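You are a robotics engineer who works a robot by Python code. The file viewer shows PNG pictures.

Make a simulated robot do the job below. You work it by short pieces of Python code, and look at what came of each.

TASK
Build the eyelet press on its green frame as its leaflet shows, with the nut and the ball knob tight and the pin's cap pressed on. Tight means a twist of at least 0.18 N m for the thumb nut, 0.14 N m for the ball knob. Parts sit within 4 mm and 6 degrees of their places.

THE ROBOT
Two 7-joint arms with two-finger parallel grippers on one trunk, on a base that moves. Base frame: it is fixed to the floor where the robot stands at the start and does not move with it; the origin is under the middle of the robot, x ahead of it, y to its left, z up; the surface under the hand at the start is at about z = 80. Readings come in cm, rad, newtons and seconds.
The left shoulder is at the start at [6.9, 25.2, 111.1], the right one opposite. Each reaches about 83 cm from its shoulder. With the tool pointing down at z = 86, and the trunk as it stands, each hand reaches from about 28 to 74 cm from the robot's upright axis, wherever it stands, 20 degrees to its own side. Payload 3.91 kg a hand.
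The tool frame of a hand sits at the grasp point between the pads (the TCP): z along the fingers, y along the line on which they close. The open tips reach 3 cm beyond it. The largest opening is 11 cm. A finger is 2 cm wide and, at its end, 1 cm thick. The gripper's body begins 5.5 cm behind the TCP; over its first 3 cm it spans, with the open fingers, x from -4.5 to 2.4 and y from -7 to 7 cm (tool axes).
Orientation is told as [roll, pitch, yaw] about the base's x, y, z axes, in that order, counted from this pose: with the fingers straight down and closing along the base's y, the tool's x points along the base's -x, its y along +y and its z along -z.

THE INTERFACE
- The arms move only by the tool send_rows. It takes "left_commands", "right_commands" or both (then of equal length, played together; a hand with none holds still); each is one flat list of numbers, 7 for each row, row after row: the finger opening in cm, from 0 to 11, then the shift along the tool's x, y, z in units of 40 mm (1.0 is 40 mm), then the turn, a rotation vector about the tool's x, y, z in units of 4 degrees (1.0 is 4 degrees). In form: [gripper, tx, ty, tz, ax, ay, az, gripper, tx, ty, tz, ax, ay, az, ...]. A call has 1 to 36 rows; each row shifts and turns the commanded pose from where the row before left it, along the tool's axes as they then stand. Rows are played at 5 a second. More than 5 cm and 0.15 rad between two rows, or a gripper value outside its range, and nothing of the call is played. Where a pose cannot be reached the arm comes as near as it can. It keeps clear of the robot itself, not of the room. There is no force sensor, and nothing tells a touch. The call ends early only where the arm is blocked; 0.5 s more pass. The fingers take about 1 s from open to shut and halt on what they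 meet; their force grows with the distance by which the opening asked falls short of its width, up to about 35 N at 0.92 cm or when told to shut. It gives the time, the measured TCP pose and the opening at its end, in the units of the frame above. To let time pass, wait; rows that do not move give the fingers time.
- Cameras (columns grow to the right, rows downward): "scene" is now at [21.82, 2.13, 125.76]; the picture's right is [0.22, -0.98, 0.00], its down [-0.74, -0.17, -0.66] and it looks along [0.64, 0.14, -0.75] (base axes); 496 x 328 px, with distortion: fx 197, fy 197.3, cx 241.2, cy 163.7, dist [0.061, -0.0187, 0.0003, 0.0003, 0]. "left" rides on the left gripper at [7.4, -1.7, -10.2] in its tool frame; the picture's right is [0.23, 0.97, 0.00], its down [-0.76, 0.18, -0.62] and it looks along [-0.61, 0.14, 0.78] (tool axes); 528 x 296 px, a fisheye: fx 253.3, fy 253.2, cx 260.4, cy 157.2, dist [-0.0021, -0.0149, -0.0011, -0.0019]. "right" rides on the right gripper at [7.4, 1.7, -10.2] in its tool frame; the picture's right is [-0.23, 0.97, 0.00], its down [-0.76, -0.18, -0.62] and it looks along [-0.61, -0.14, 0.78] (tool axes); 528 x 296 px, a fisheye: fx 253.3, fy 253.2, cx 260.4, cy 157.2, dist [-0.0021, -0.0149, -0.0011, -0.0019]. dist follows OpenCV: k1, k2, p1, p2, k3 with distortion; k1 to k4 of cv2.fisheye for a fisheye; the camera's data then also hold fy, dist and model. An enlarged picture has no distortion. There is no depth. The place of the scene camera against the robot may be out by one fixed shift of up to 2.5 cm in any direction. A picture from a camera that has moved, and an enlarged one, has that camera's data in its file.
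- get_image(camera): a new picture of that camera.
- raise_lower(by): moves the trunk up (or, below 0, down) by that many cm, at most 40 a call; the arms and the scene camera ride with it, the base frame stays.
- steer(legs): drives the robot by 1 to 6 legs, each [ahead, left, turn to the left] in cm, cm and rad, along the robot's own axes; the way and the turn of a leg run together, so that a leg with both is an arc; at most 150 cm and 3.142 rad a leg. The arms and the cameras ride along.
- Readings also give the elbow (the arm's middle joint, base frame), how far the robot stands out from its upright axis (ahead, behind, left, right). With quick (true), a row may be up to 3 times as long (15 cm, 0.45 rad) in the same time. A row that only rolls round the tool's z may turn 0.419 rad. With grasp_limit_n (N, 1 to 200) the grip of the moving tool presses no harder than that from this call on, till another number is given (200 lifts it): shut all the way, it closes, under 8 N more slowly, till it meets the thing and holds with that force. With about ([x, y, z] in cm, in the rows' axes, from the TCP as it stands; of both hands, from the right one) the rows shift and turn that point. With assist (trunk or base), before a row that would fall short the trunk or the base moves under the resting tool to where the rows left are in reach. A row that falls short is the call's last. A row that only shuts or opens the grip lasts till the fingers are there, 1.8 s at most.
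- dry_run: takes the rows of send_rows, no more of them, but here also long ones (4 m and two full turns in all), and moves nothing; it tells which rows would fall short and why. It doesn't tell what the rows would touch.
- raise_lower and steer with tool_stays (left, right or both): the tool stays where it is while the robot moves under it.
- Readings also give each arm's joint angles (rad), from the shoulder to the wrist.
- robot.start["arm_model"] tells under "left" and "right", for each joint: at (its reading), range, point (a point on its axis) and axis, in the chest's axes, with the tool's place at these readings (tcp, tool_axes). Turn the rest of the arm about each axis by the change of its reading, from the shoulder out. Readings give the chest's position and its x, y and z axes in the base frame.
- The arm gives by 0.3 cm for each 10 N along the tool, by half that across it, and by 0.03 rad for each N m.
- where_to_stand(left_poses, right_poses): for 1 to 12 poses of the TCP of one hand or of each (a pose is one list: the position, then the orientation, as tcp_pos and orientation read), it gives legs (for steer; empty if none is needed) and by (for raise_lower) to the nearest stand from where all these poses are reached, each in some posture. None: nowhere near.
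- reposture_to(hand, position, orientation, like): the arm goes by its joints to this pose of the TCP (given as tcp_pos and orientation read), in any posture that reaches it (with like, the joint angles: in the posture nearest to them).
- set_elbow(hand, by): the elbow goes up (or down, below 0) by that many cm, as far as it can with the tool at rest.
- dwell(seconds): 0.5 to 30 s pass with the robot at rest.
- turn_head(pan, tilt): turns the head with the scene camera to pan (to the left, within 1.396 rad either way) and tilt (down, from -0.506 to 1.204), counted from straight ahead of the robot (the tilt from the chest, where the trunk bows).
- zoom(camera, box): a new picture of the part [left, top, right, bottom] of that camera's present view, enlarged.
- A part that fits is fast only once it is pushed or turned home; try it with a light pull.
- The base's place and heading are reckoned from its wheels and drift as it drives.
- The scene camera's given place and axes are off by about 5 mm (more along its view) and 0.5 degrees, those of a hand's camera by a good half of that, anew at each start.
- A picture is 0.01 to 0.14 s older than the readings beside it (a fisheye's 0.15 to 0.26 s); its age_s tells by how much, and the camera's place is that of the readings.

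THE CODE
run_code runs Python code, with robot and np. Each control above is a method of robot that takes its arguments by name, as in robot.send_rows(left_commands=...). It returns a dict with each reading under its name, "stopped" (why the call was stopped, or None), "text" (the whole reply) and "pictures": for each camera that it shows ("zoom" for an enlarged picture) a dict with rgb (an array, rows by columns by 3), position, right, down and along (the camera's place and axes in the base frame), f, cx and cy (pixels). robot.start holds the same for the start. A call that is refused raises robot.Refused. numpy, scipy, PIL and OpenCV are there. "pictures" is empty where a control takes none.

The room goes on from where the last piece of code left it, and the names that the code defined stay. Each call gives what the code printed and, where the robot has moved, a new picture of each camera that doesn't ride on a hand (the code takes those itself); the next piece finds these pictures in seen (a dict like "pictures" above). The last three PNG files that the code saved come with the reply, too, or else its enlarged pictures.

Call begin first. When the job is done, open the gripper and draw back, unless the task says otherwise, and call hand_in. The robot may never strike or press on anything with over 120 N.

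Request:
begin()

```text
The code runs in /workdir/runs/start0.
clock: 0.0
left_tcp_pos: [43.4, 31.74, 113.02]
left_orientation: [0.001, -0.002, 0.0]
left_grip_width: 10.99
left_joint angles: [0.096, 2.267, 0.709, 1.881, 2.224, -1.538, 0.684]
left_elbow: [18.19, 49.53, 131.39]
right_tcp_pos: [42.73, -7.15, 120.74]
right_orientation: [0.002, 0.0, -0.002]
right_grip_width: 10.98
right_joint angles: [2.512, 0.34, -1.236, 1.581, -1.112, 2.011, -1.723]
right_elbow: [35.87, -34.03, 125.43]
trunk travel left (down, up): [-37.5, 13.9]
robot x, y, heading: [-0.23, 0.38, 0.002]
stands out: [48.7, 30.0, 57.6, 40.9]
chest position: [5.18, 0.05, 111.93]
chest axes: [[0.8749, 0.0, -0.4843], [0.0, 1.0, 0.0], [0.4843, 0.0, 0.8749]]
head pan, tilt: [0.222, 0.855]
at 0 s; pictures: scene
```

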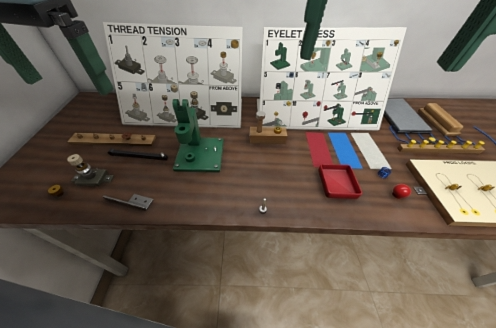

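```python
from PIL import Image
import json
def save(p,name):
    Image.fromarray(p['rgb']).save(name)
r=robot.zoom(camera='scene',box=[255,20,400,140])
print(r['text'])
p=r['pictures']['zoom']; print({k:v for k,v in p.items() if k!='rgb'}, p['rgb'].shape)
save(p,'z1.png')
print(robot.start.keys())
print(robot.start['arm_model'])
```

```text
2.77 times; it has an f, cx and cy of its own
{'position': array([ 21.82,   2.13, 125.76]), 'right': array([ 0.2199, -0.9755,  0.    ]), 'down': array([-0.7363, -0.1659, -0.656 ]), 'along': array([ 0.64  ,  0.1442, -0.7548]), 'f': 546.5, 'cx': 15.8, 'cy': 388.0, 'age_s': 0.048} (324, 496, 3)
dict_keys(['stopped', 'text', 'clock', 'left_tcp_pos', 'left_orientation', 'left_grip_width', 'left_joint angles', 'left_elbow', 'right_tcp_pos', 'right_orientation', 'right_grip_width', 'right_joint angles', 'right_elbow', 'trunk travel left (down, up)', 'robot x, y, heading', 'stands out', 'chest position', 'chest axes', 'head pan, tilt', 'pictures', 'arm_model'])
{'left': {'at': [0.09529, 2.26736, 0.70808, 1.88112, 2.2232, -1.53798, 0.68347], 'range': [[-1.15192, 2.96706], [-0.40143, 2.56563], [-2.56563, 2.56563], [0.03491, 2.51327], [-2.86234, 2.86234], [-2.00713, 2.00713], [-3.00197, 3.00197]], 'point': [[2.0, 18.2, 0.0], [2.0, 25.2, 0.0], [1.39, 32.86, 6.38], [2.09, 49.47, 22.96], [9.39, 45.07, 28.72], [23.87, 31.88, 35.96], [26.54, 31.89, 31.15]], 'axis': [[0.0, -1.0, 0.0], [0.9955, 0.0, 0.0952], [0.0611, -0.767, -0.6387], [0.7028, 0.4874, -0.5181], [-0.6935, 0.6315, -0.3467], [-0.5524, -0.7751, -0.3068], [-0.4849, -0.0006, 0.8745]], 'slides': [False, False, False, False, False, False, False], 'tcp': [33.09, 31.89, 19.34], 'tool_axes': [[-0.8745, 0.0005, -0.4849], [0.0002, 1.0, 0.0007], [0.4849, 0.0006, -0.8745]]}, 'right': {'at': [2.51083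, 0.33964, -1.23639, 1.58074, -1.11125, 2.00992, -1.72247], 'range': [[-1.15192, 2.96706], [-0.40143, 2.56563], [-2.56563, 2.56563], [0.03491, 2.51327], [-2.86234, 2.86234], [-2.00713, 2.00713], [-3.00197, 3.00197]], 'point': [[2.0, -18.2, 0.0], [2.0, -25.2, 0.0], [7.55, -28.53, 7.6], [20.27, -33.62, 26.68], [21.1, -25.8, 33.31], [19.33, -7.13, 42.5], [21.99, -7.12, 37.69]], 'axis': [[0.0, -1.0, 0.0], [0.8076, 0.0, -0.5898], [0.5561, -0.3332, 0.7614], [-0.8273, -0.3094, 0.4688], [-0.0849, 0.8939, 0.4402], [-0.8646, 0.1535, -0.4784], [0.4843, 0.0011, -0.8749]], 'slides': [False, False, False, False, False, False, False], 'tcp': [28.53, -7.11, 25.88], 'tool_axes': [[-0.8749, 0.0023, -0.4843], [0.0015, 1.0, 0.0021], [0.4843, 0.0011, -0.8749]]}}
at 0 s; pictures: z1.png
```

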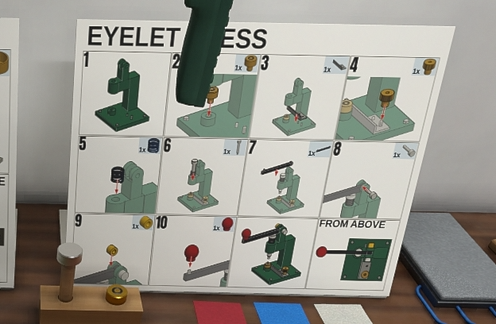

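```python
def zoom(cam,box,name):
    r=robot.zoom(camera=cam,box=box); p=r['pictures']['zoom']; save(p,name); return p
def img(cam,name=None):
    r=robot.get_image(camera=cam); p=r['pictures'][cam]
    if name: save(p,name)
    return p
pl=img('left','l.png'); pr=img('right','r.png')
zoom('scene',[40,90,260,230],'z1.png')
```

```text
at 0 s; pictures: l.png, r.png, z1.png
```

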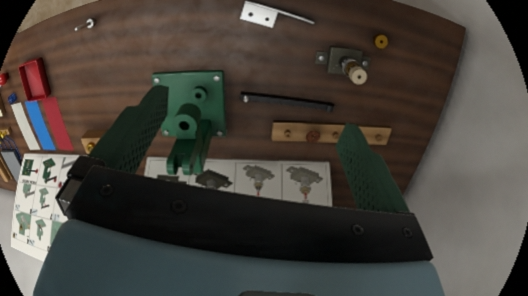

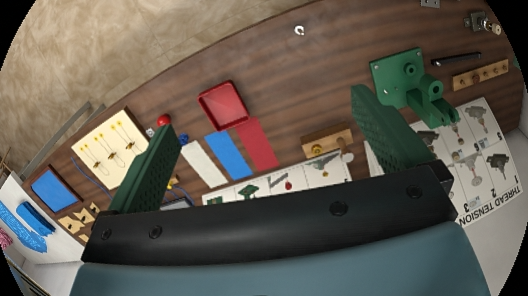

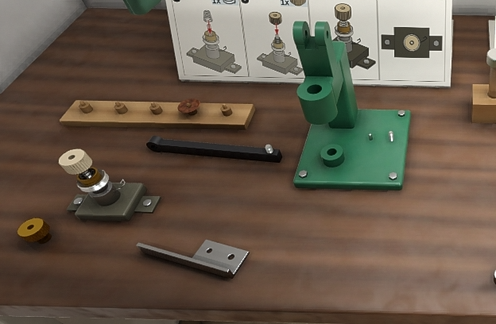

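```python
zoom('scene',[240,90,460,230],'z2.png')
zoom('scene',[150,90,260,180],'z3.png')
zoom('scene',[240,100,310,150],'z4.png')
```

```text
at 0 s; pictures: z2.png, z3.png, z4.png
```

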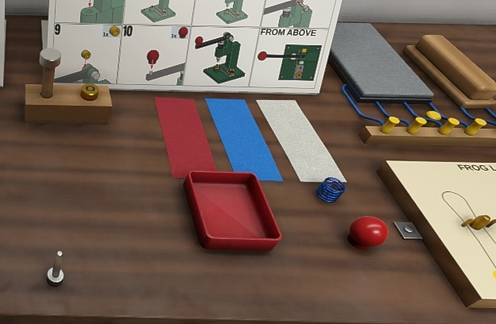

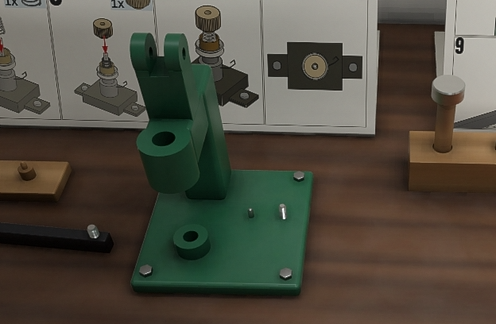

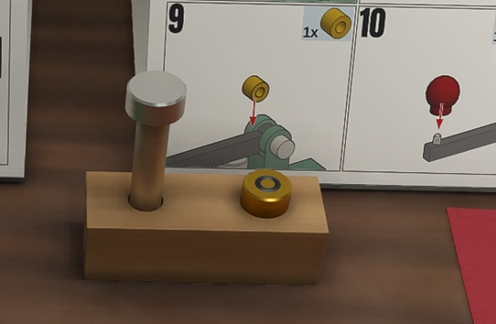

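```python
from scipy.spatial.transform import Rotation as Rot
import cv2
R0=np.diag([-1.,1,-1])
def o2R(o): return Rot.from_euler('xyz',o).as_matrix()@R0
def R2o(R): return Rot.from_matrix(R@R0.T).as_euler('xyz')
S=dict(robot.start)
GR={'left':11.0,'right':11.0}
def upd(r):
    for k,v in r.items():
        if k not in('pictures','text'): S[k]=v
    if r.get('stopped'): print('STOPPED:',r['stopped'])
    return r
def pose(h): return np.array(S[h+'_tcp_pos'],float), o2R(S[h+'_orientation'])
def rows_between(p0,Ra,p1,Rb,g,step=3.0,astep=0.12,nmin=1):
    rv=Rot.from_matrix(Ra.T@Rb).as_rotvec()
    n=int(max(nmin,np.ceil(np.linalg.norm(p1-p0)/step),np.ceil(np.linalg.norm(rv)/astep)))
    rows=[];R=Ra.copy();d=(p1-p0)/n;dR=Rot.from_rotvec(rv/n).as_matrix()
    for i in range(n):
        t=R.T@d/4.0
        rows.append([g,*t,*(np.degrees(rv/n)/4.0)])
        R=R@dR
    return rows
def send(h,rows,**kw):
    r=None
    for i in range(0,len(rows),36):
        flat=[float(x) for row in rows[i:i+36] for x in row]
        r=upd(robot.send_rows(**{h+'_commands':flat},**kw))
        if r.get('stopped'): break
    return r
def st(h):
    print(h,'pos',np.round(S[h+'_tcp_pos'],2),'ori',np.round(S[h+'_orientation'],3),'grip',S[h+'_grip_width'],'q',np.round(S[h+'_joint angles'],2),'t',S['clock'])
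def move(h,p=None,R=None,g=None,step=3.0,astep=0.12,nmin=1,**kw):
    p0,Ra=pose(h)
    p=p0 if p is None else np.array(p,float)
    R=Ra if R is None else R
    if g is not None: GR[h]=g
    r=send(h,rows_between(p0,Ra,p,R,GR[h],step,astep,nmin),**kw)
    return r
def dry(h,p,R,p0=None,Ra=None):
    a,b=pose(h)
    rows=rows_between(a,b,np.array(p,float),R,GR[h],step=10,astep=0.3)
    r=robot.dry_run(**{h+'_commands':[float(x) for row in rows for x in row]})
    return r['text']
r=move('right',[42,-24,118],o2R([0,0,0]))
print(r['text'])
zoom('scene',[255,20,400,140],'z1.png')
```

```text
clock: 1.7
left_tcp_pos: [43.39, 31.73, 113.02]
left_orientation: [0.001, -0.002, 0.0]
left_grip_width: 10.99
left_joint angles: [0.091, 2.267, 0.707, 1.883, 2.222, -1.534, 0.684]
left_elbow: [17.97, 49.65, 131.41]
right_tcp_pos: [41.95, -23.95, 117.97]
right_orientation: [0.003, -0.002, -0.002]
right_grip_width: 10.98
right_joint angles: [2.573, 0.838, -1.391, 1.841, -1.065, 1.983, -1.995]
right_elbow: [28.19, -48.01, 123.5]
right joints allow a turn about the tool's z of: [5.061, -0.873]
trunk travel left (down, up): [-37.5, 13.9]
robot x, y, heading: [-0.23, 0.38, 0.002]
stands out: [48.6, 29.9, 57.6, 55.1]
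chest position: [4.95, 0.01, 112.15]
chest axes: [[0.876, 0.0001, -0.4823], [0.0, 1.0, 0.0001], [0.4823, 0.0, 0.876]]
head pan, tilt: [0.222, 0.855]
at 2 s; pictures: scene, z1.png
```

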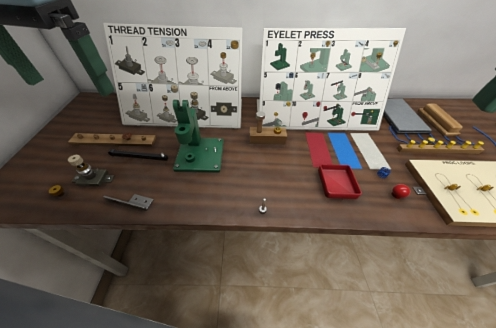

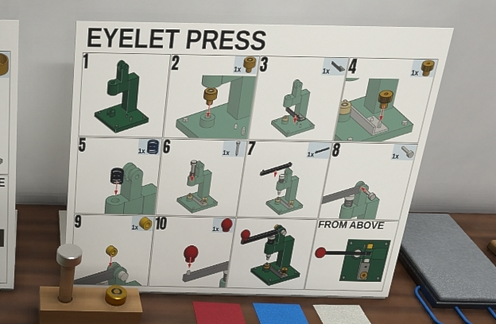

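```python
def big(cam,box,name,s=2):
    p=robot.zoom(camera=cam,box=box)['pictures']['zoom']
    im=Image.fromarray(p['rgb']); im.resize((im.width*s,im.height*s),Image.LANCZOS).save(name); return p
big('scene',[262,38,335,86],'z1.png')
big('scene',[325,38,398,86],'z2.png')
big('scene',[258,68,331,116],'z3.png')
```

```text
at 2 s; pictures: z1.png, z2.png, z3.png
```

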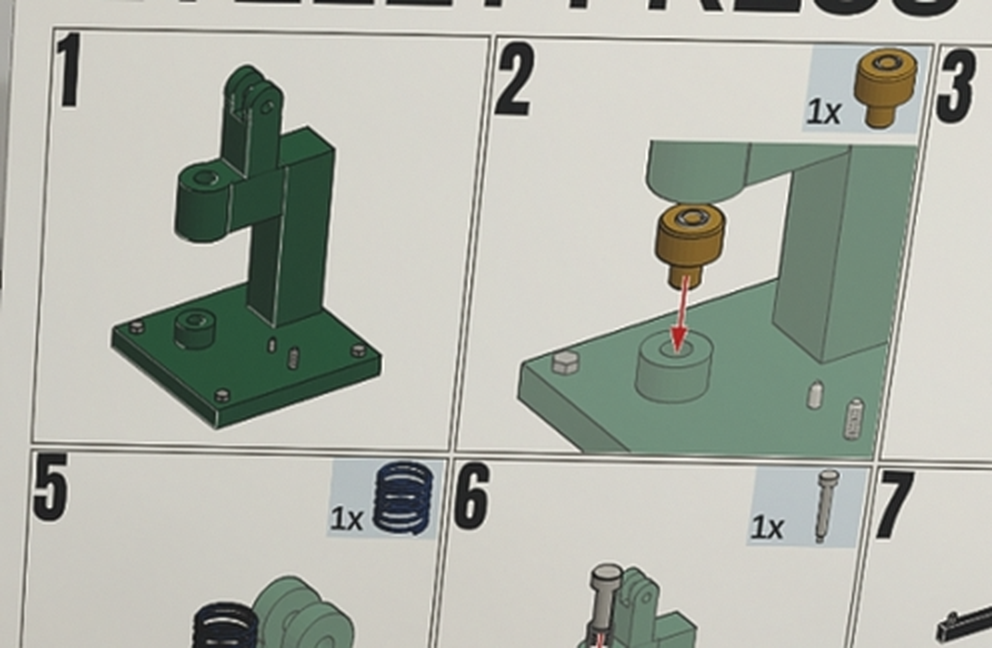

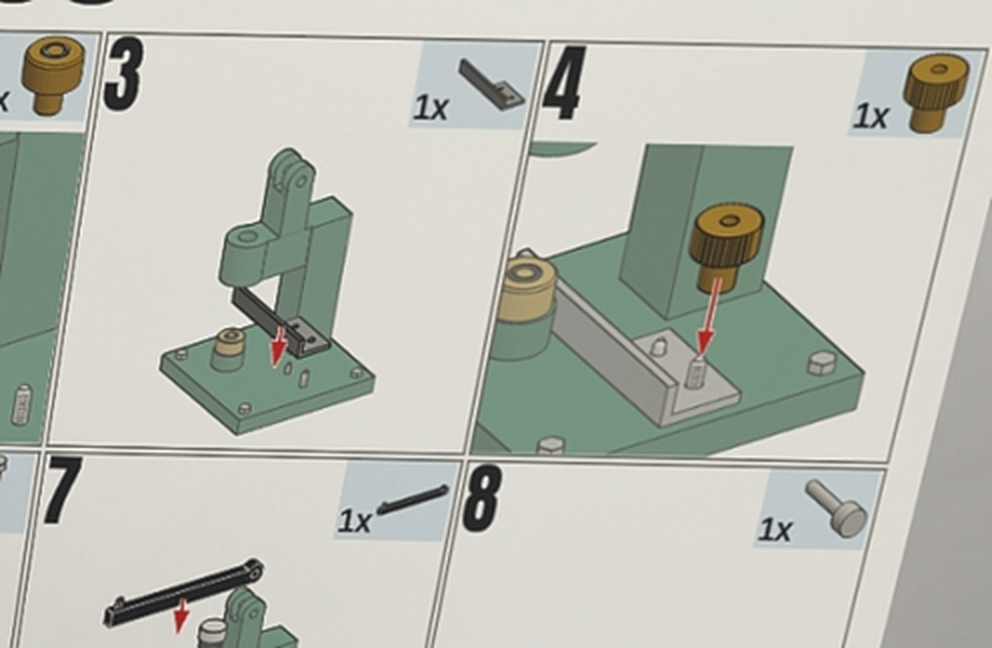

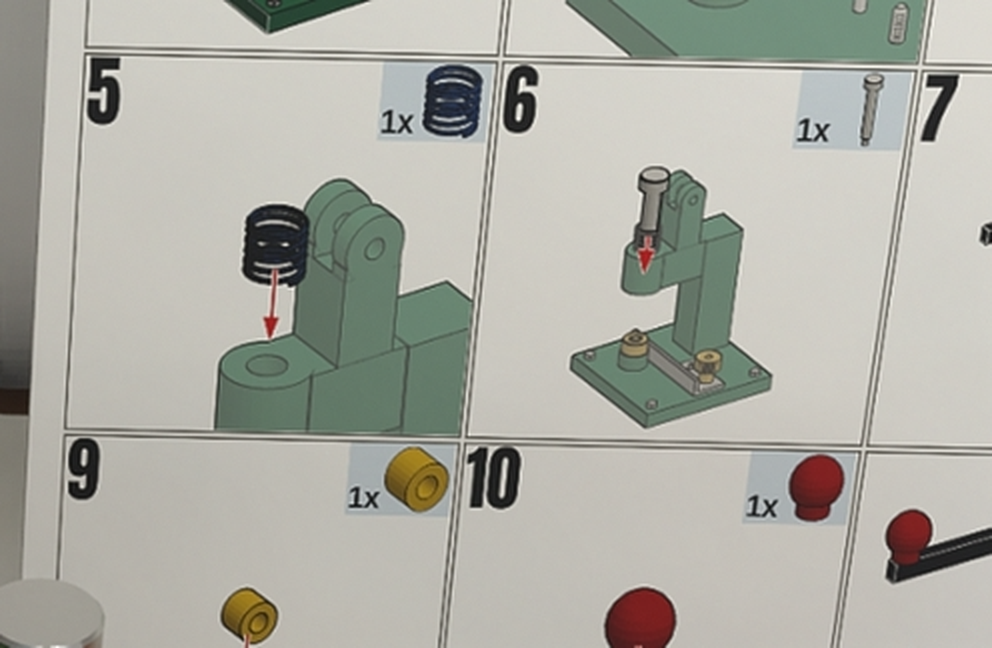

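```python
big('scene',[320,68,393,116],'z1.png')
big('scene',[258,92,331,140],'z2.png')
big('scene',[315,92,388,140],'z3.png')
```

```text
at 2 s; pictures: z1.png, z2.png, z3.png
```

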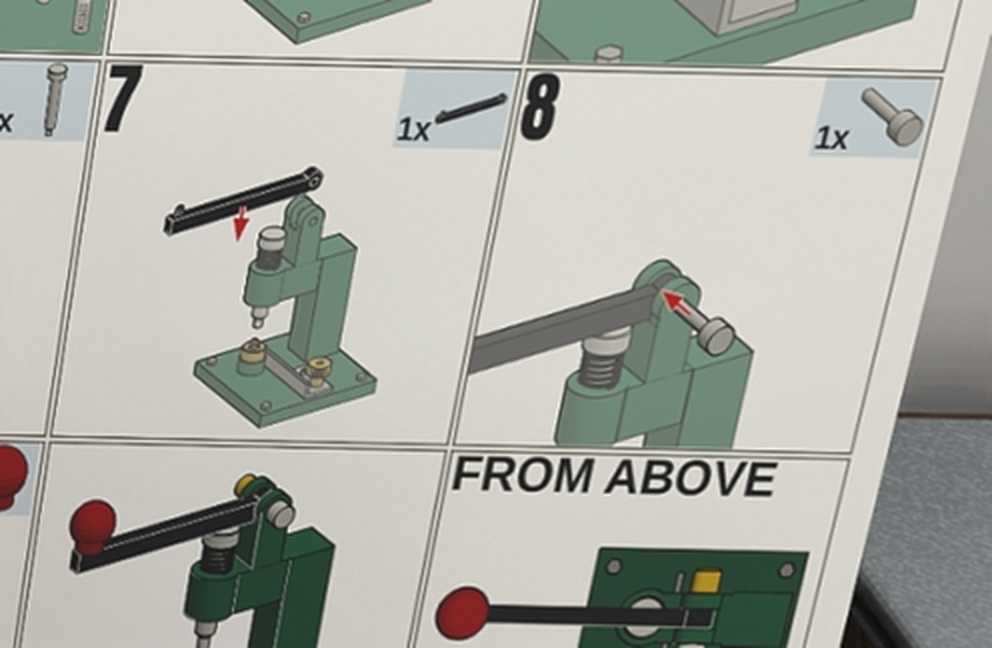

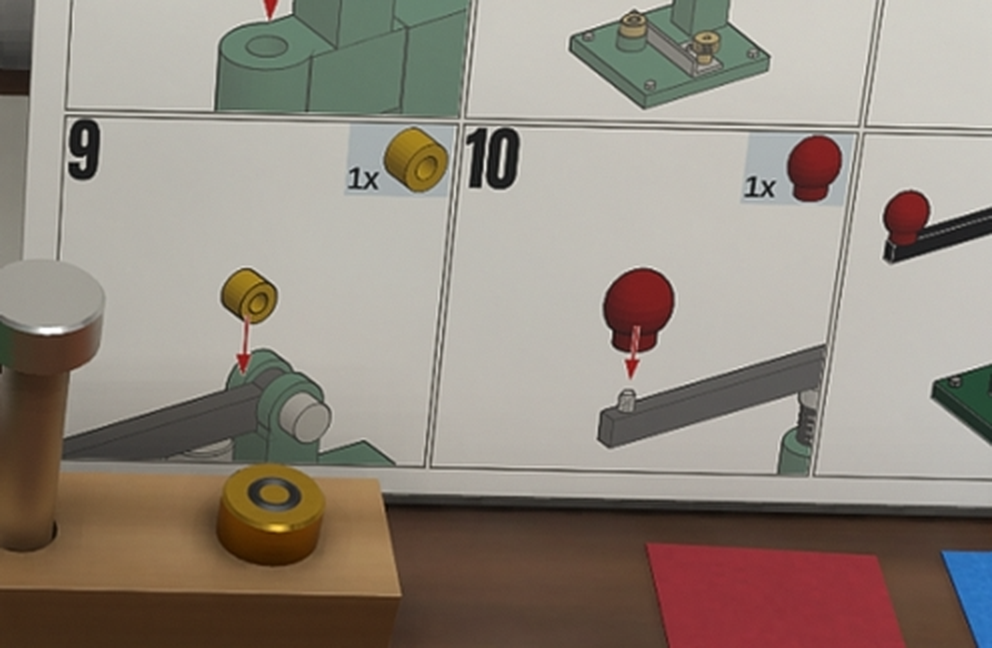

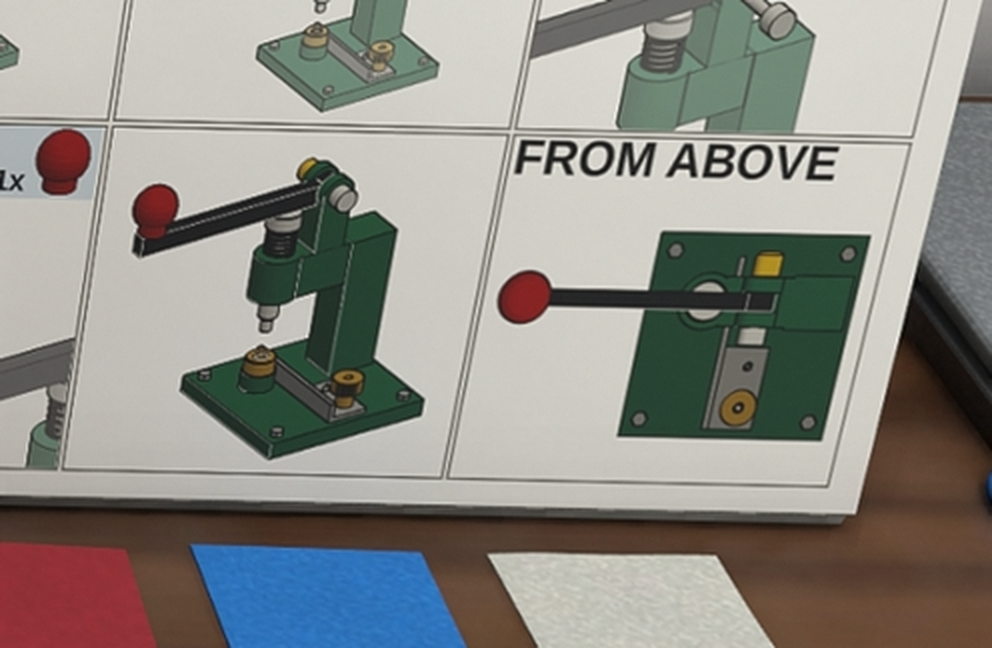

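```python
big('scene',[385,95,496,170],'z1.png')
big('scene',[370,150,496,235],'z2.png')
big('scene',[30,125,170,220],'z3.png')
```

```text
at 2 s; pictures: z1.png, z2.png, z3.png
```

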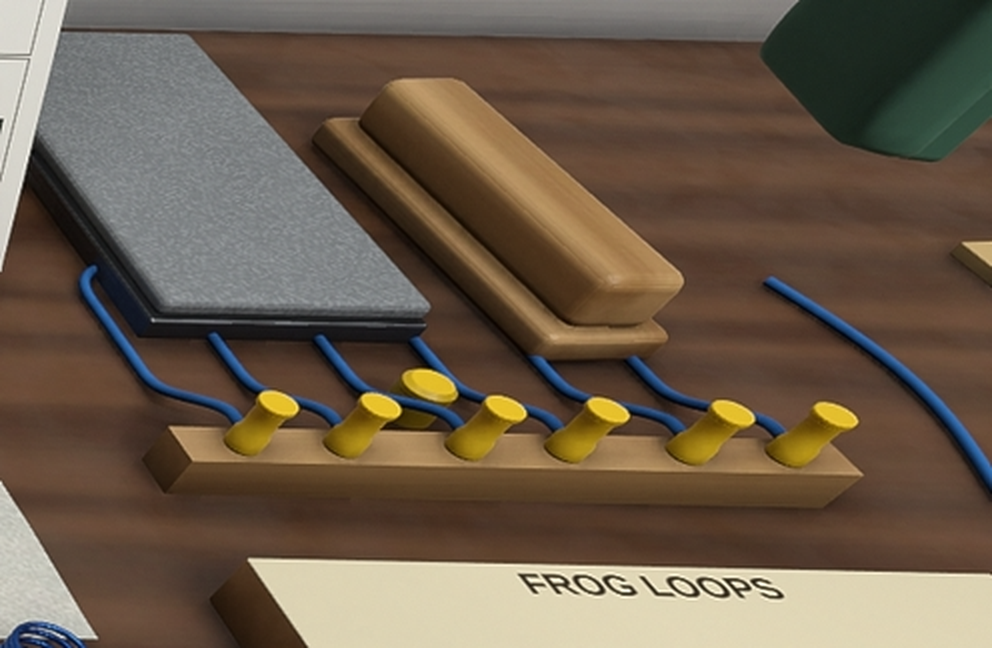

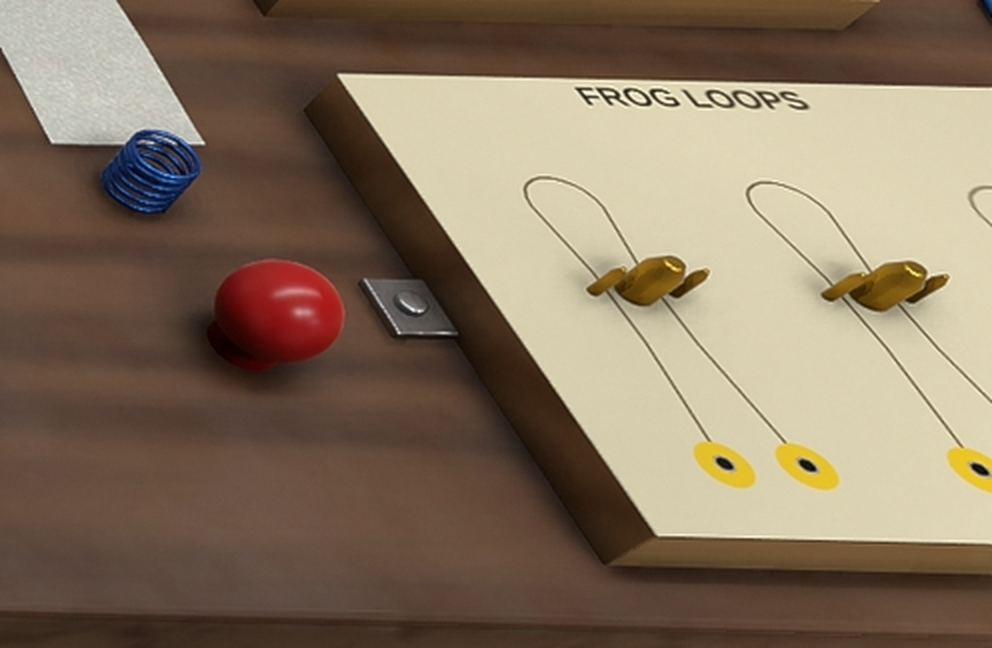

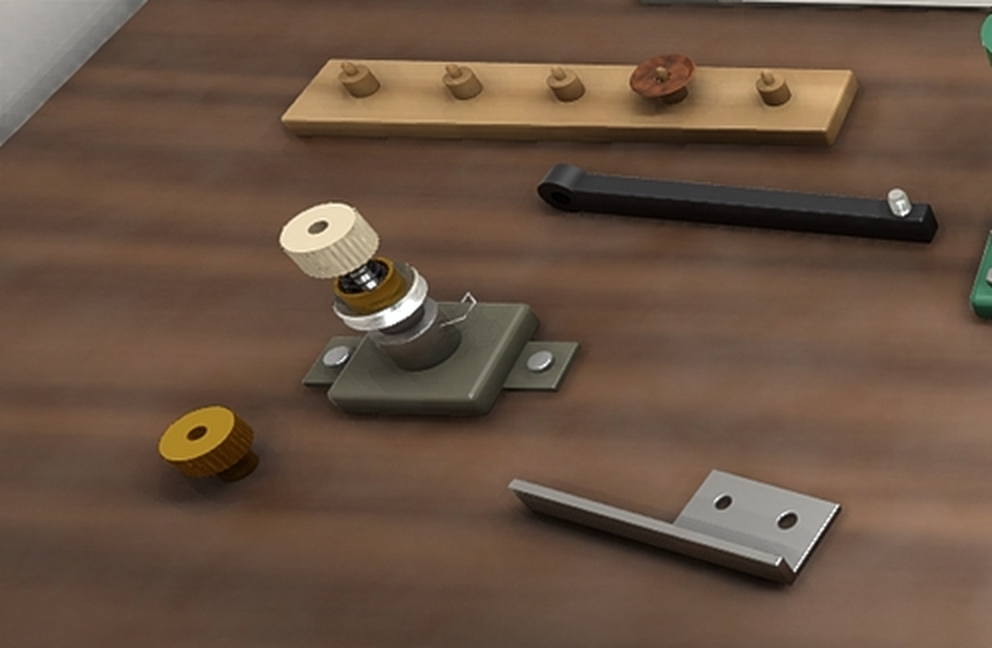

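```python
print({k:v for k,v in pl.items() if k!='rgb'})
ps=img('scene')
print({k:v for k,v in ps.items() if k!='rgb'})
def camR(p): return np.stack([p['right'],p['down'],p['along']],1)
def KD(p):
    K=np.array([[p['f'],0,p['cx']],[0,p.get('fy',p['f']),p['cy']],[0,0,1.]]); return K,(np.array(p['dist'],float) if p.get('dist') is not None else None)
def ray(p,u,v):
    K,D=KD(p); pt=np.array([[[u,v]]],float)
    if D is None: n=[(u-K[0,2])/K[0,0],(v-K[1,2])/K[1,1]]
    elif len(D)==4: n=cv2.fisheye.undistortPoints(pt,K,D)[0,0]
    else: n=cv2.undistortPoints(pt,K,D)[0,0]
    d=camR(p)@np.array([n[0],n[1],1.]); return np.array(p['position'],float),d/np.linalg.norm(d)
def proj(p,X):
    K,D=KD(p); Xc=(np.atleast_2d(np.array(X,float))-p['position'])@camR(p)
    if D is None: return np.stack([Xc[:,0]/Xc[:,2]*K[0,0]+K[0,2],Xc[:,1]/Xc[:,2]*K[1,1]+K[1,2]],1)
    if len(D)==4: return cv2.fisheye.projectPoints(Xc[None],np.zeros(3),np.zeros(3),K,D)[0][0]
    return cv2.projectPoints(Xc,np.zeros(3),np.zeros(3),K,D)[0][:,0]
def onz(p,u,v,z):
    o,d=ray(p,u,v); return o+d*(z-o[2])/d[2]
def tri(obs):
    A=np.zeros((3,3));b=np.zeros(3);rs=[ray(*o) for o in obs]
    for o,d in rs:
        M=np.eye(3)-np.outer(d,d);A+=M;b+=M@o
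    X=np.linalg.solve(A,b)
    return X,[round(float(np.linalg.norm(np.cross(X-o,d))),3) for o,d in rs]
for n,(u,v,z) in dict(nut=(55,191,81.5),fence=(140,203,80),lever1=(109,153,81),lever2=(166,157,81),sock=(189,156,82),ram=(260,131,83),die=(278,129,83.5),pin=(263,211,80),spring=(384,173,81),ball=(402,190,82),cap=(433,139,81.5),edge=(250,229,80),edgeL=(50,223,80),edgeR=(450,236,80),back=(250,100,80),leaf=(262,130,80),leafL=(240,127,80)).items():
    print(n,np.round(onz(ps,u,v,z),1))
```

```text
{'position': array([ 36.  ,  30.19, 123.32]), 'right': array([-0.2259,  0.9742,  0.002 ]), 'down': array([0.761 , 0.1753, 0.6247]), 'along': array([ 0.6082,  0.1426, -0.7809]), 'f': 253.3, 'cx': 260.4, 'cy': 157.2, 'fy': 253.2, 'dist': array([-0.0021, -0.0149, -0.0011, -0.0019]), 'model': 'fisheye', 'age_s': 0.163}
{'position': array([ 21.75,   2.12, 125.94]), 'right': array([ 0.2198, -0.9755,  0.    ]), 'down': array([-0.7362, -0.1659, -0.6561]), 'along': array([ 0.6401,  0.1443, -0.7547]), 'f': 197.0, 'cx': 241.2, 'cy': 163.7, 'fy': 197.3, 'dist': array([ 0.061 , -0.0187,  0.0003,  0.0003,  0.    ]), 'model': 'radial', 'age_s': 0.043}
nut [39.8 55.5 81.5]
fence [41.8 33.6 80. ]
lever1 [55.1 51.7 81. ]
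lever2 [57.4 34.  81. ]
sock [58.6 26.7 82. ]
ram [73.8  7.4 83. ]
die [75.5  1.6 83.5]
pin [46.4  2.  80. ]
spring [ 65.4 -29.5  81. ]
ball [ 59.4 -31.8  82. ]
cap [ 83.2 -47.1  81.5]
edge [41.1  4.3 80. ]
edgeL [32.6 51.1 80. ]
edgeR [ 50. -40.  80.]
back [96.6 15.1 80. ]
leaf [78.1  7.1 80. ]
leafL [78.  15.3 80. ]
at 2 s; pictures: none, as the robot has not moved
```

```python
import time
r=upd(robot.turn_head(pan=0.85,tilt=0.1))
ps=img('scene')
c=proj(ps,[np.array(S['left_tcp_pos'])+[0,0,6]])[0];print(c)
big('scene',[c[0]-135,c[1]-90,c[0]+135,c[1]+90],'z1.png')
```

```text
[255.04272053 236.1719068 ]
at 3 s; pictures: scene, z1.png
```

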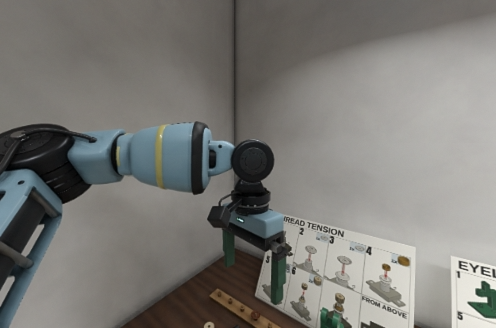

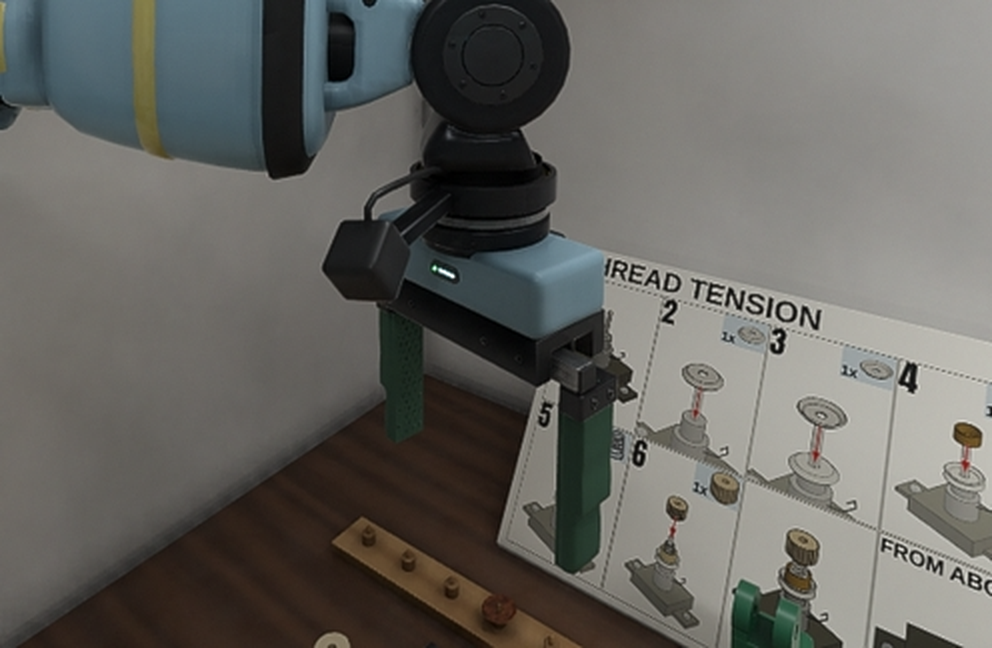

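```python
r=upd(robot.turn_head(pan=1.39,tilt=0.8)); pa=img('scene'); 
def up(p,name,s=2):
    im=Image.fromarray(p['rgb']); im.resize((int(im.width*s),int(im.height*s)),Image.LANCZOS).save(name)
up(pa,'z1.png')
r=upd(robot.turn_head(pan=-1.0,tilt=0.6)); pb=img('scene'); up(pb,'z2.png')
r=upd(robot.turn_head(pan=0.5,tilt=0.6)); pc=img('scene'); up(pc,'z3.png')
```

```text
at 9 s; pictures: scene, z1.png, z2.png, z3.png
```

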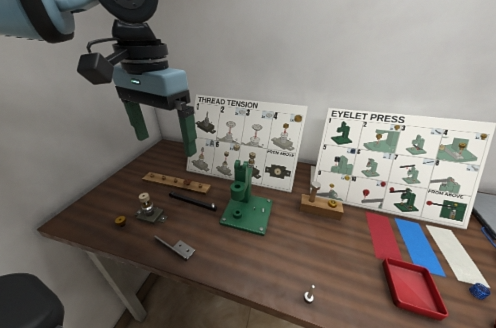

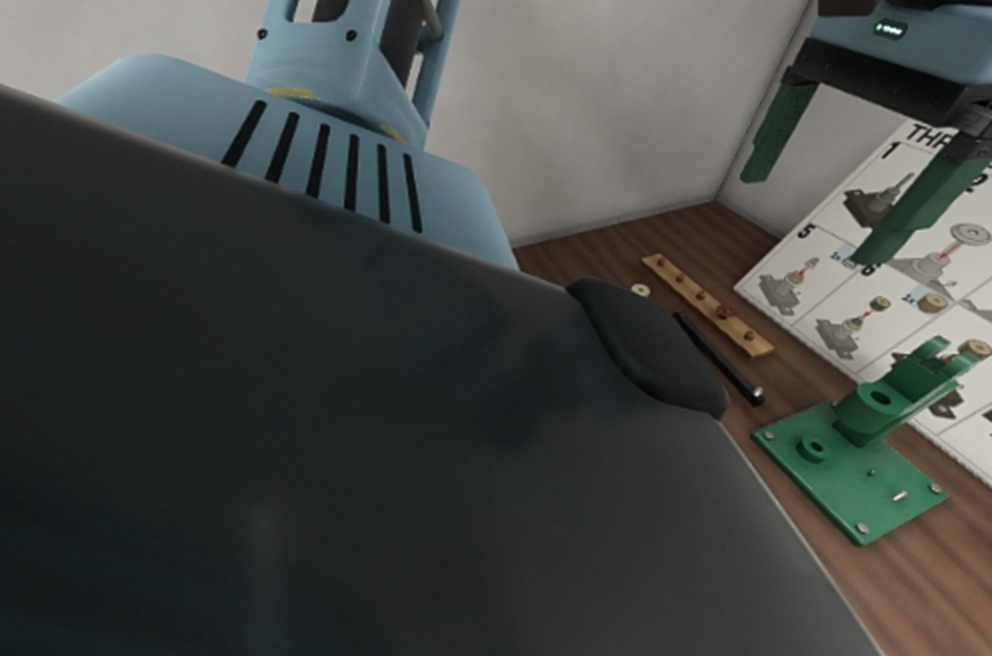

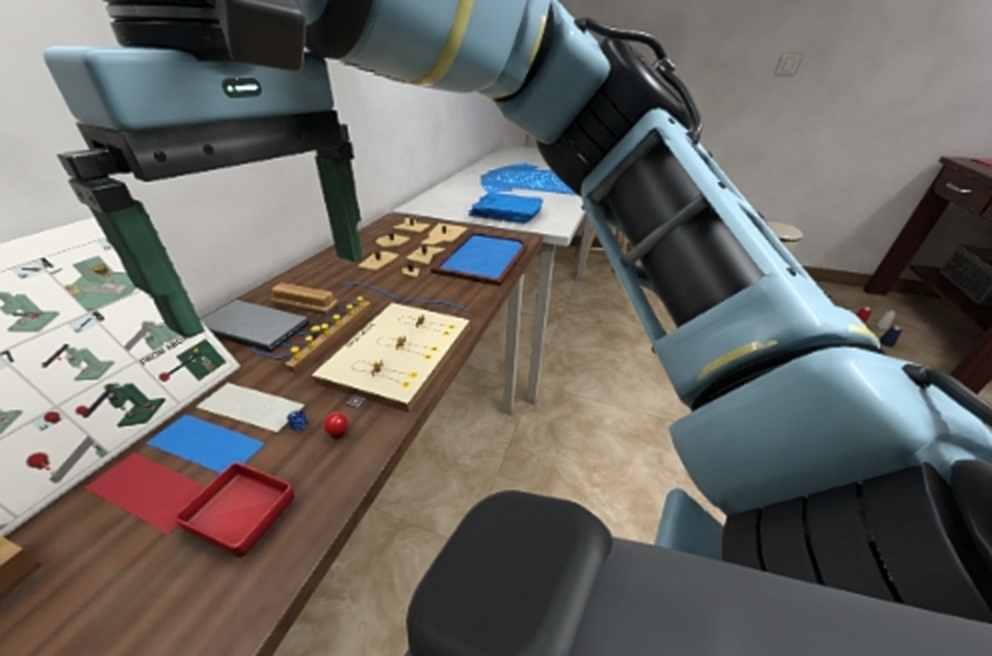

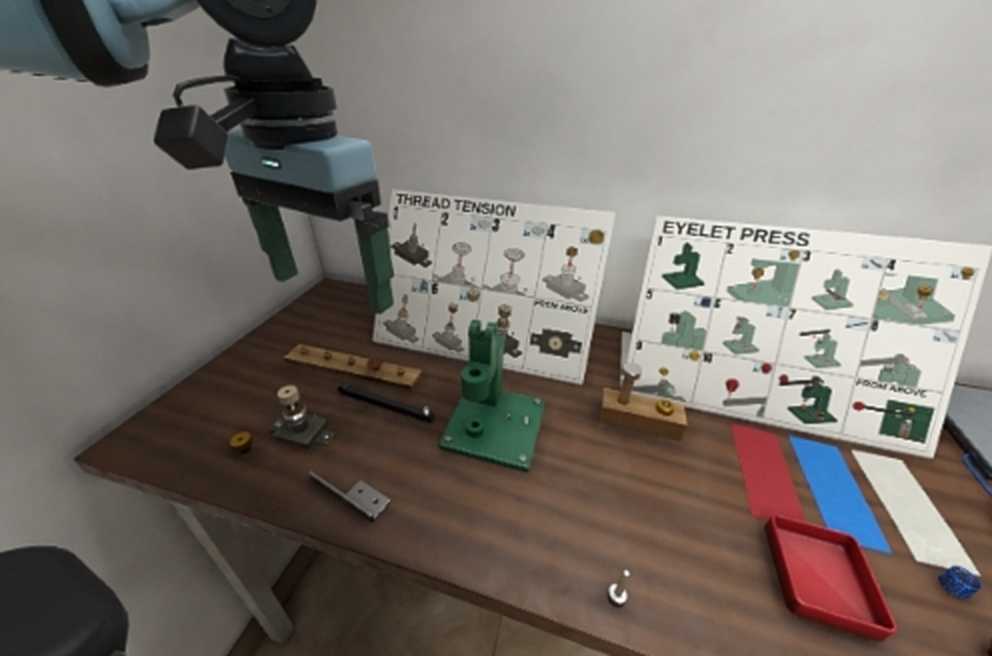

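```python
for n,(u,v) in dict(cornerFL=(75/2,459/2),cornerBL=(324/2,279/2),edge=(640/2,655/2),e2=(350/2,555/2),back=(610/2,325/2),leafLa=(372/2,343/2),leafLb=(584/2,384/2),leafRb=(935/2,457/2)).items():
    print(n,np.round(onz(pc,u,v,80),1))
print('floorwall',np.round(onz(pc,305/2,545/2,5),1),np.round(onz(pc,225/2,655/2,5),1))
r=upd(robot.turn_head(pan=0.3,tilt=0.6))
print(dry('left',[56,27,108],o2R([0,-0.2,0.19])))
```

```text
cornerFL [27.4 74.5 80. ]
cornerBL [84.1 86.7 80. ]
edge [42.5 -1.  80. ]
e2 [35.7 30.4 80. ]
back [98.6 15.4 80. ]
leafLa [68.5 56.6 80. ]
leafLb [77.4 14.8 80. ]
leafRb [ 86.7 -33.   80. ]
floorwall [52.3 83.2  5. ] [25.  79.2  5. ]
every row is in reach
at 10 s; pictures: scene
```

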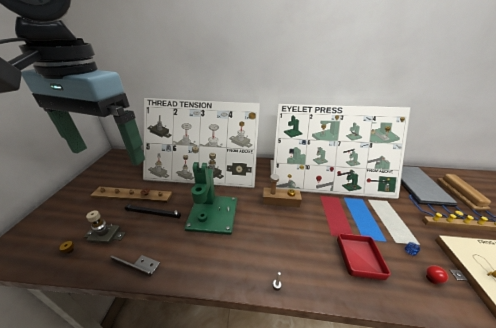

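```python
AM=robot.start['arm_model']
def chest(): return np.array(S['chest position'],float),np.array(S['chest axes'],float).T
def fk(h,q,ch=None,full=False):
    m=AM[h]; R=np.eye(3); t=np.zeros(3); pts=[];axs=[]
    for i in range(7):
        a=np.array(m['axis'][i]);a=a/np.linalg.norm(a);p=np.array(m['point'][i])
        pts.append(R@p+t);axs.append(R@a)
        Ri=Rot.from_rotvec(a*(q[i]-m['at'][i])).as_matrix()
        t=R@(p-Ri@p)+t;R=R@Ri
    cp,cR=ch or chest()
    P=cR@(R@np.array(m['tcp'])+t)+cp; RR=cR@R@np.array(m['tool_axes']).T
    if full: return P,RR,np.array(pts)@cR.T+cp,np.array(axs)@cR.T
    return P,RR
for h in('left','right'):
    P,RR,pts,ax=fk(h,S[h+'_joint angles'],full=True);print(P,R2o(RR),pose(h)[0],pts[3],S[h+'_elbow'])
def look(h,X,half,name=None,s=2):
    p=img(h); X=np.array(X,float); c=proj(p,X)[0]; d=np.linalg.norm(X-p['position'])
    H,W=p['rgb'].shape[:2]
    w=max(half/d*p['f'],W/12); hh=w*H/W
    cx=min(max(c[0],w),W-w); cy=min(max(c[1],hh),H-hh)
    z=robot.zoom(camera=h,box=[float(cx-w),float(cy-hh),float(cx+w),float(cy+hh)])['pictures']['zoom']
    z['hand']=h
    if h!='scene': z['tcp']=pose(h)
    if name: up(z,name,s)
    return z
r=move('left',[60,26,107],o2R([0,-0.15,0.2])); st('left')
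p1=img('left'); up(p1,'z1.png')
z1=look('left',[62,24,82],13,'z2.png'); print({k:v for k,v in z1.items() if k!='rgb'})
```

```text
[ 43.32070942  31.88299178 112.90646935] [-0.00040041 -0.00072109 -0.00073384] [ 43.4   31.74 113.02] [ 17.96041053  49.49980043 131.19612666] [17.97, 49.65, 131.41]
[ 41.73213167 -23.8802204  118.10190421] [ 0.00113648 -0.00025861 -0.0031691 ] [ 41.93 -23.92 118.  ] [ 27.96862461 -47.8974341  123.39424638] [28.19, -48.01, 123.5]
left pos [ 60.18  26.07 106.91] ori [-0.001 -0.148  0.199] grip 10.99 q [-0.47  2.52  1.04  1.42  1.96 -1.41  0.87] t 12.2
{'position': array([ 51.75,  22.76, 116.18]), 'right': array([-0.4138,  0.9097, -0.0349]), 'down': array([0.613 , 0.3068, 0.7281]), 'along': array([ 0.673 ,  0.2798, -0.6846]), 'f': 587.8, 'cx': 309.7, 'cy': 556.2, 'age_s': 0.183, 'hand': 'left', 'tcp': (array([ 60.18,  26.07, 106.91]), array([[-0.96954848, -0.19754452,  0.14474774],
       [-0.19552802,  0.98029342,  0.02817102],
       [-0.14746029, -0.00098907, -0.98906748]]))}
at 12 s; pictures: scene, z1.png, z2.png
```

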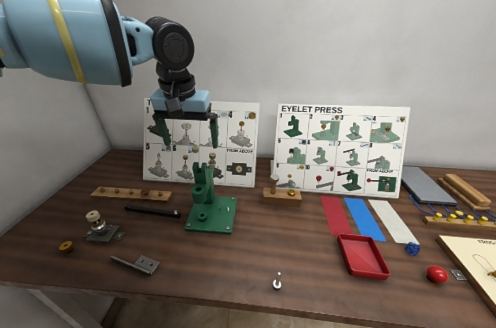

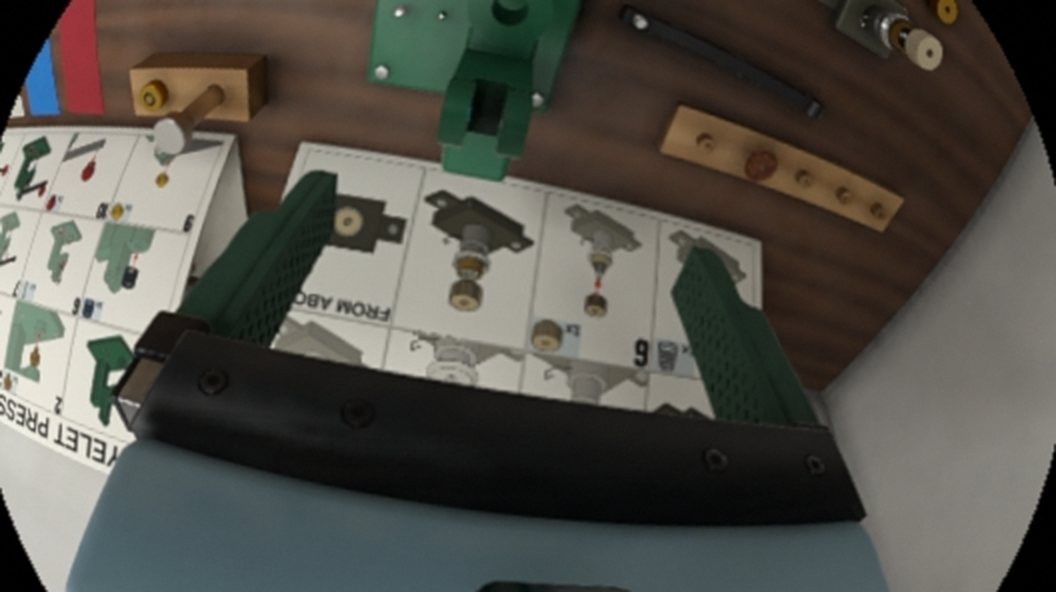

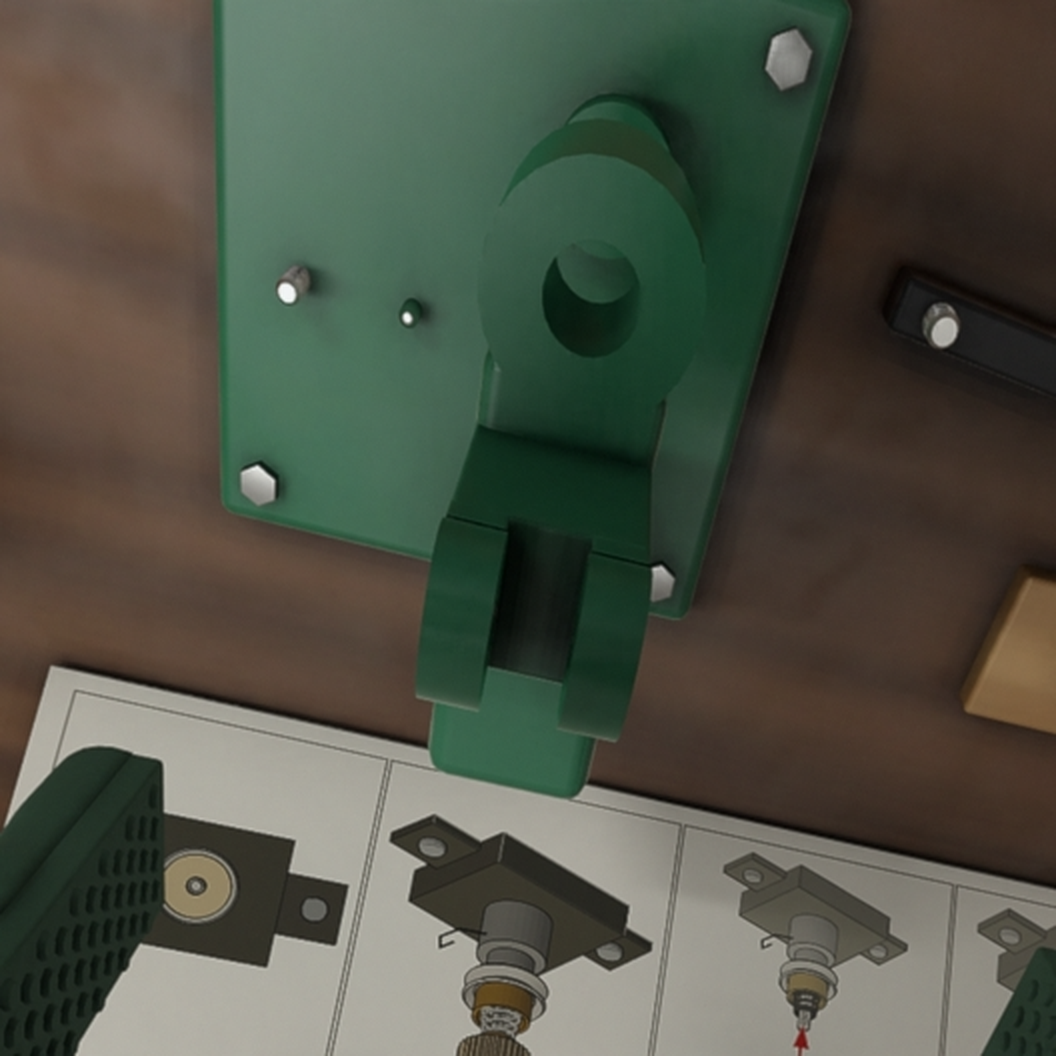

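```python
Rg=o2R([0,-0.15,0.2])
for i in range(2):
    send('left',[[11,0,0,0,0,0,0]]); st('left')
for i in range(3):
    move('left',[60,26,107],Rg); st('left')
for d in (0.05,0.1,0.15,0.1,0.05,0):
    move('left',[60,26+d,107],Rg); st('left')
print(S['chest position'])
```

```text
left pos [ 60.17  26.07 106.91] ori [-0.002 -0.15   0.198] grip 10.99 q [-0.47  2.52  1.04  1.42  1.96 -1.41  0.87] t 12.5
left pos [ 60.15  26.09 106.92] ori [-0.002 -0.15   0.198] grip 10.99 q [-0.47  2.52  1.04  1.42  1.96 -1.41  0.87] t 12.7
left pos [ 59.96  26.05 107.11] ori [-0.002 -0.15   0.198] grip 10.99 q [-0.46  2.52  1.04  1.43  1.96 -1.41  0.87] t 13.2
left pos [ 59.98  26.04 106.88] ori [ 0.005 -0.15   0.198] grip 10.99 q [-0.46  2.53  1.04  1.43  1.95 -1.41  0.88] t 13.6
left pos [ 60.01  26.03 106.87] ori [-0.005 -0.15   0.209] grip 10.99 q [-0.46  2.53  1.04  1.42  1.96 -1.41  0.88] t 14.3
left pos [ 59.92  26.02 107.07] ori [ 0.006 -0.15   0.198] grip 10.99 q [-0.46  2.53  1.04  1.42  1.96 -1.42  0.87] t 14.8
left pos [ 60.03  26.03 107.  ] ori [-0.001 -0.151  0.199] grip 10.99 q [-0.46  2.53  1.04  1.42  1.96 -1.41  0.87] t 15.3
left pos [ 60.04  26.18 106.97] ori [-0.003 -0.151  0.199] grip 10.99 q [-0.46  2.52  1.04  1.42  1.96 -1.41  0.87] t 15.9
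left pos [ 59.88  26.24 107.14] ori [-0.003 -0.151  0.199] grip 10.99 q [-0.46  2.52  1.04  1.42  1.96 -1.41  0.87] t 16.5
left pos [ 60.06  25.93 107.06] ori [ 0.007 -0.147  0.2  ] grip 10.99 q [-0.46  2.53  1.04  1.42  1.96 -1.41  0.87] t 17.0
left pos [ 60.    26.08 106.8 ] ori [-0.001 -0.15   0.199] grip 10.99 q [-0.46  2.52  1.04  1.42  1.96 -1.41  0.87] t 17.6
[4.97, 0.02, 112.11]
at 18 s; pictures: scene
```

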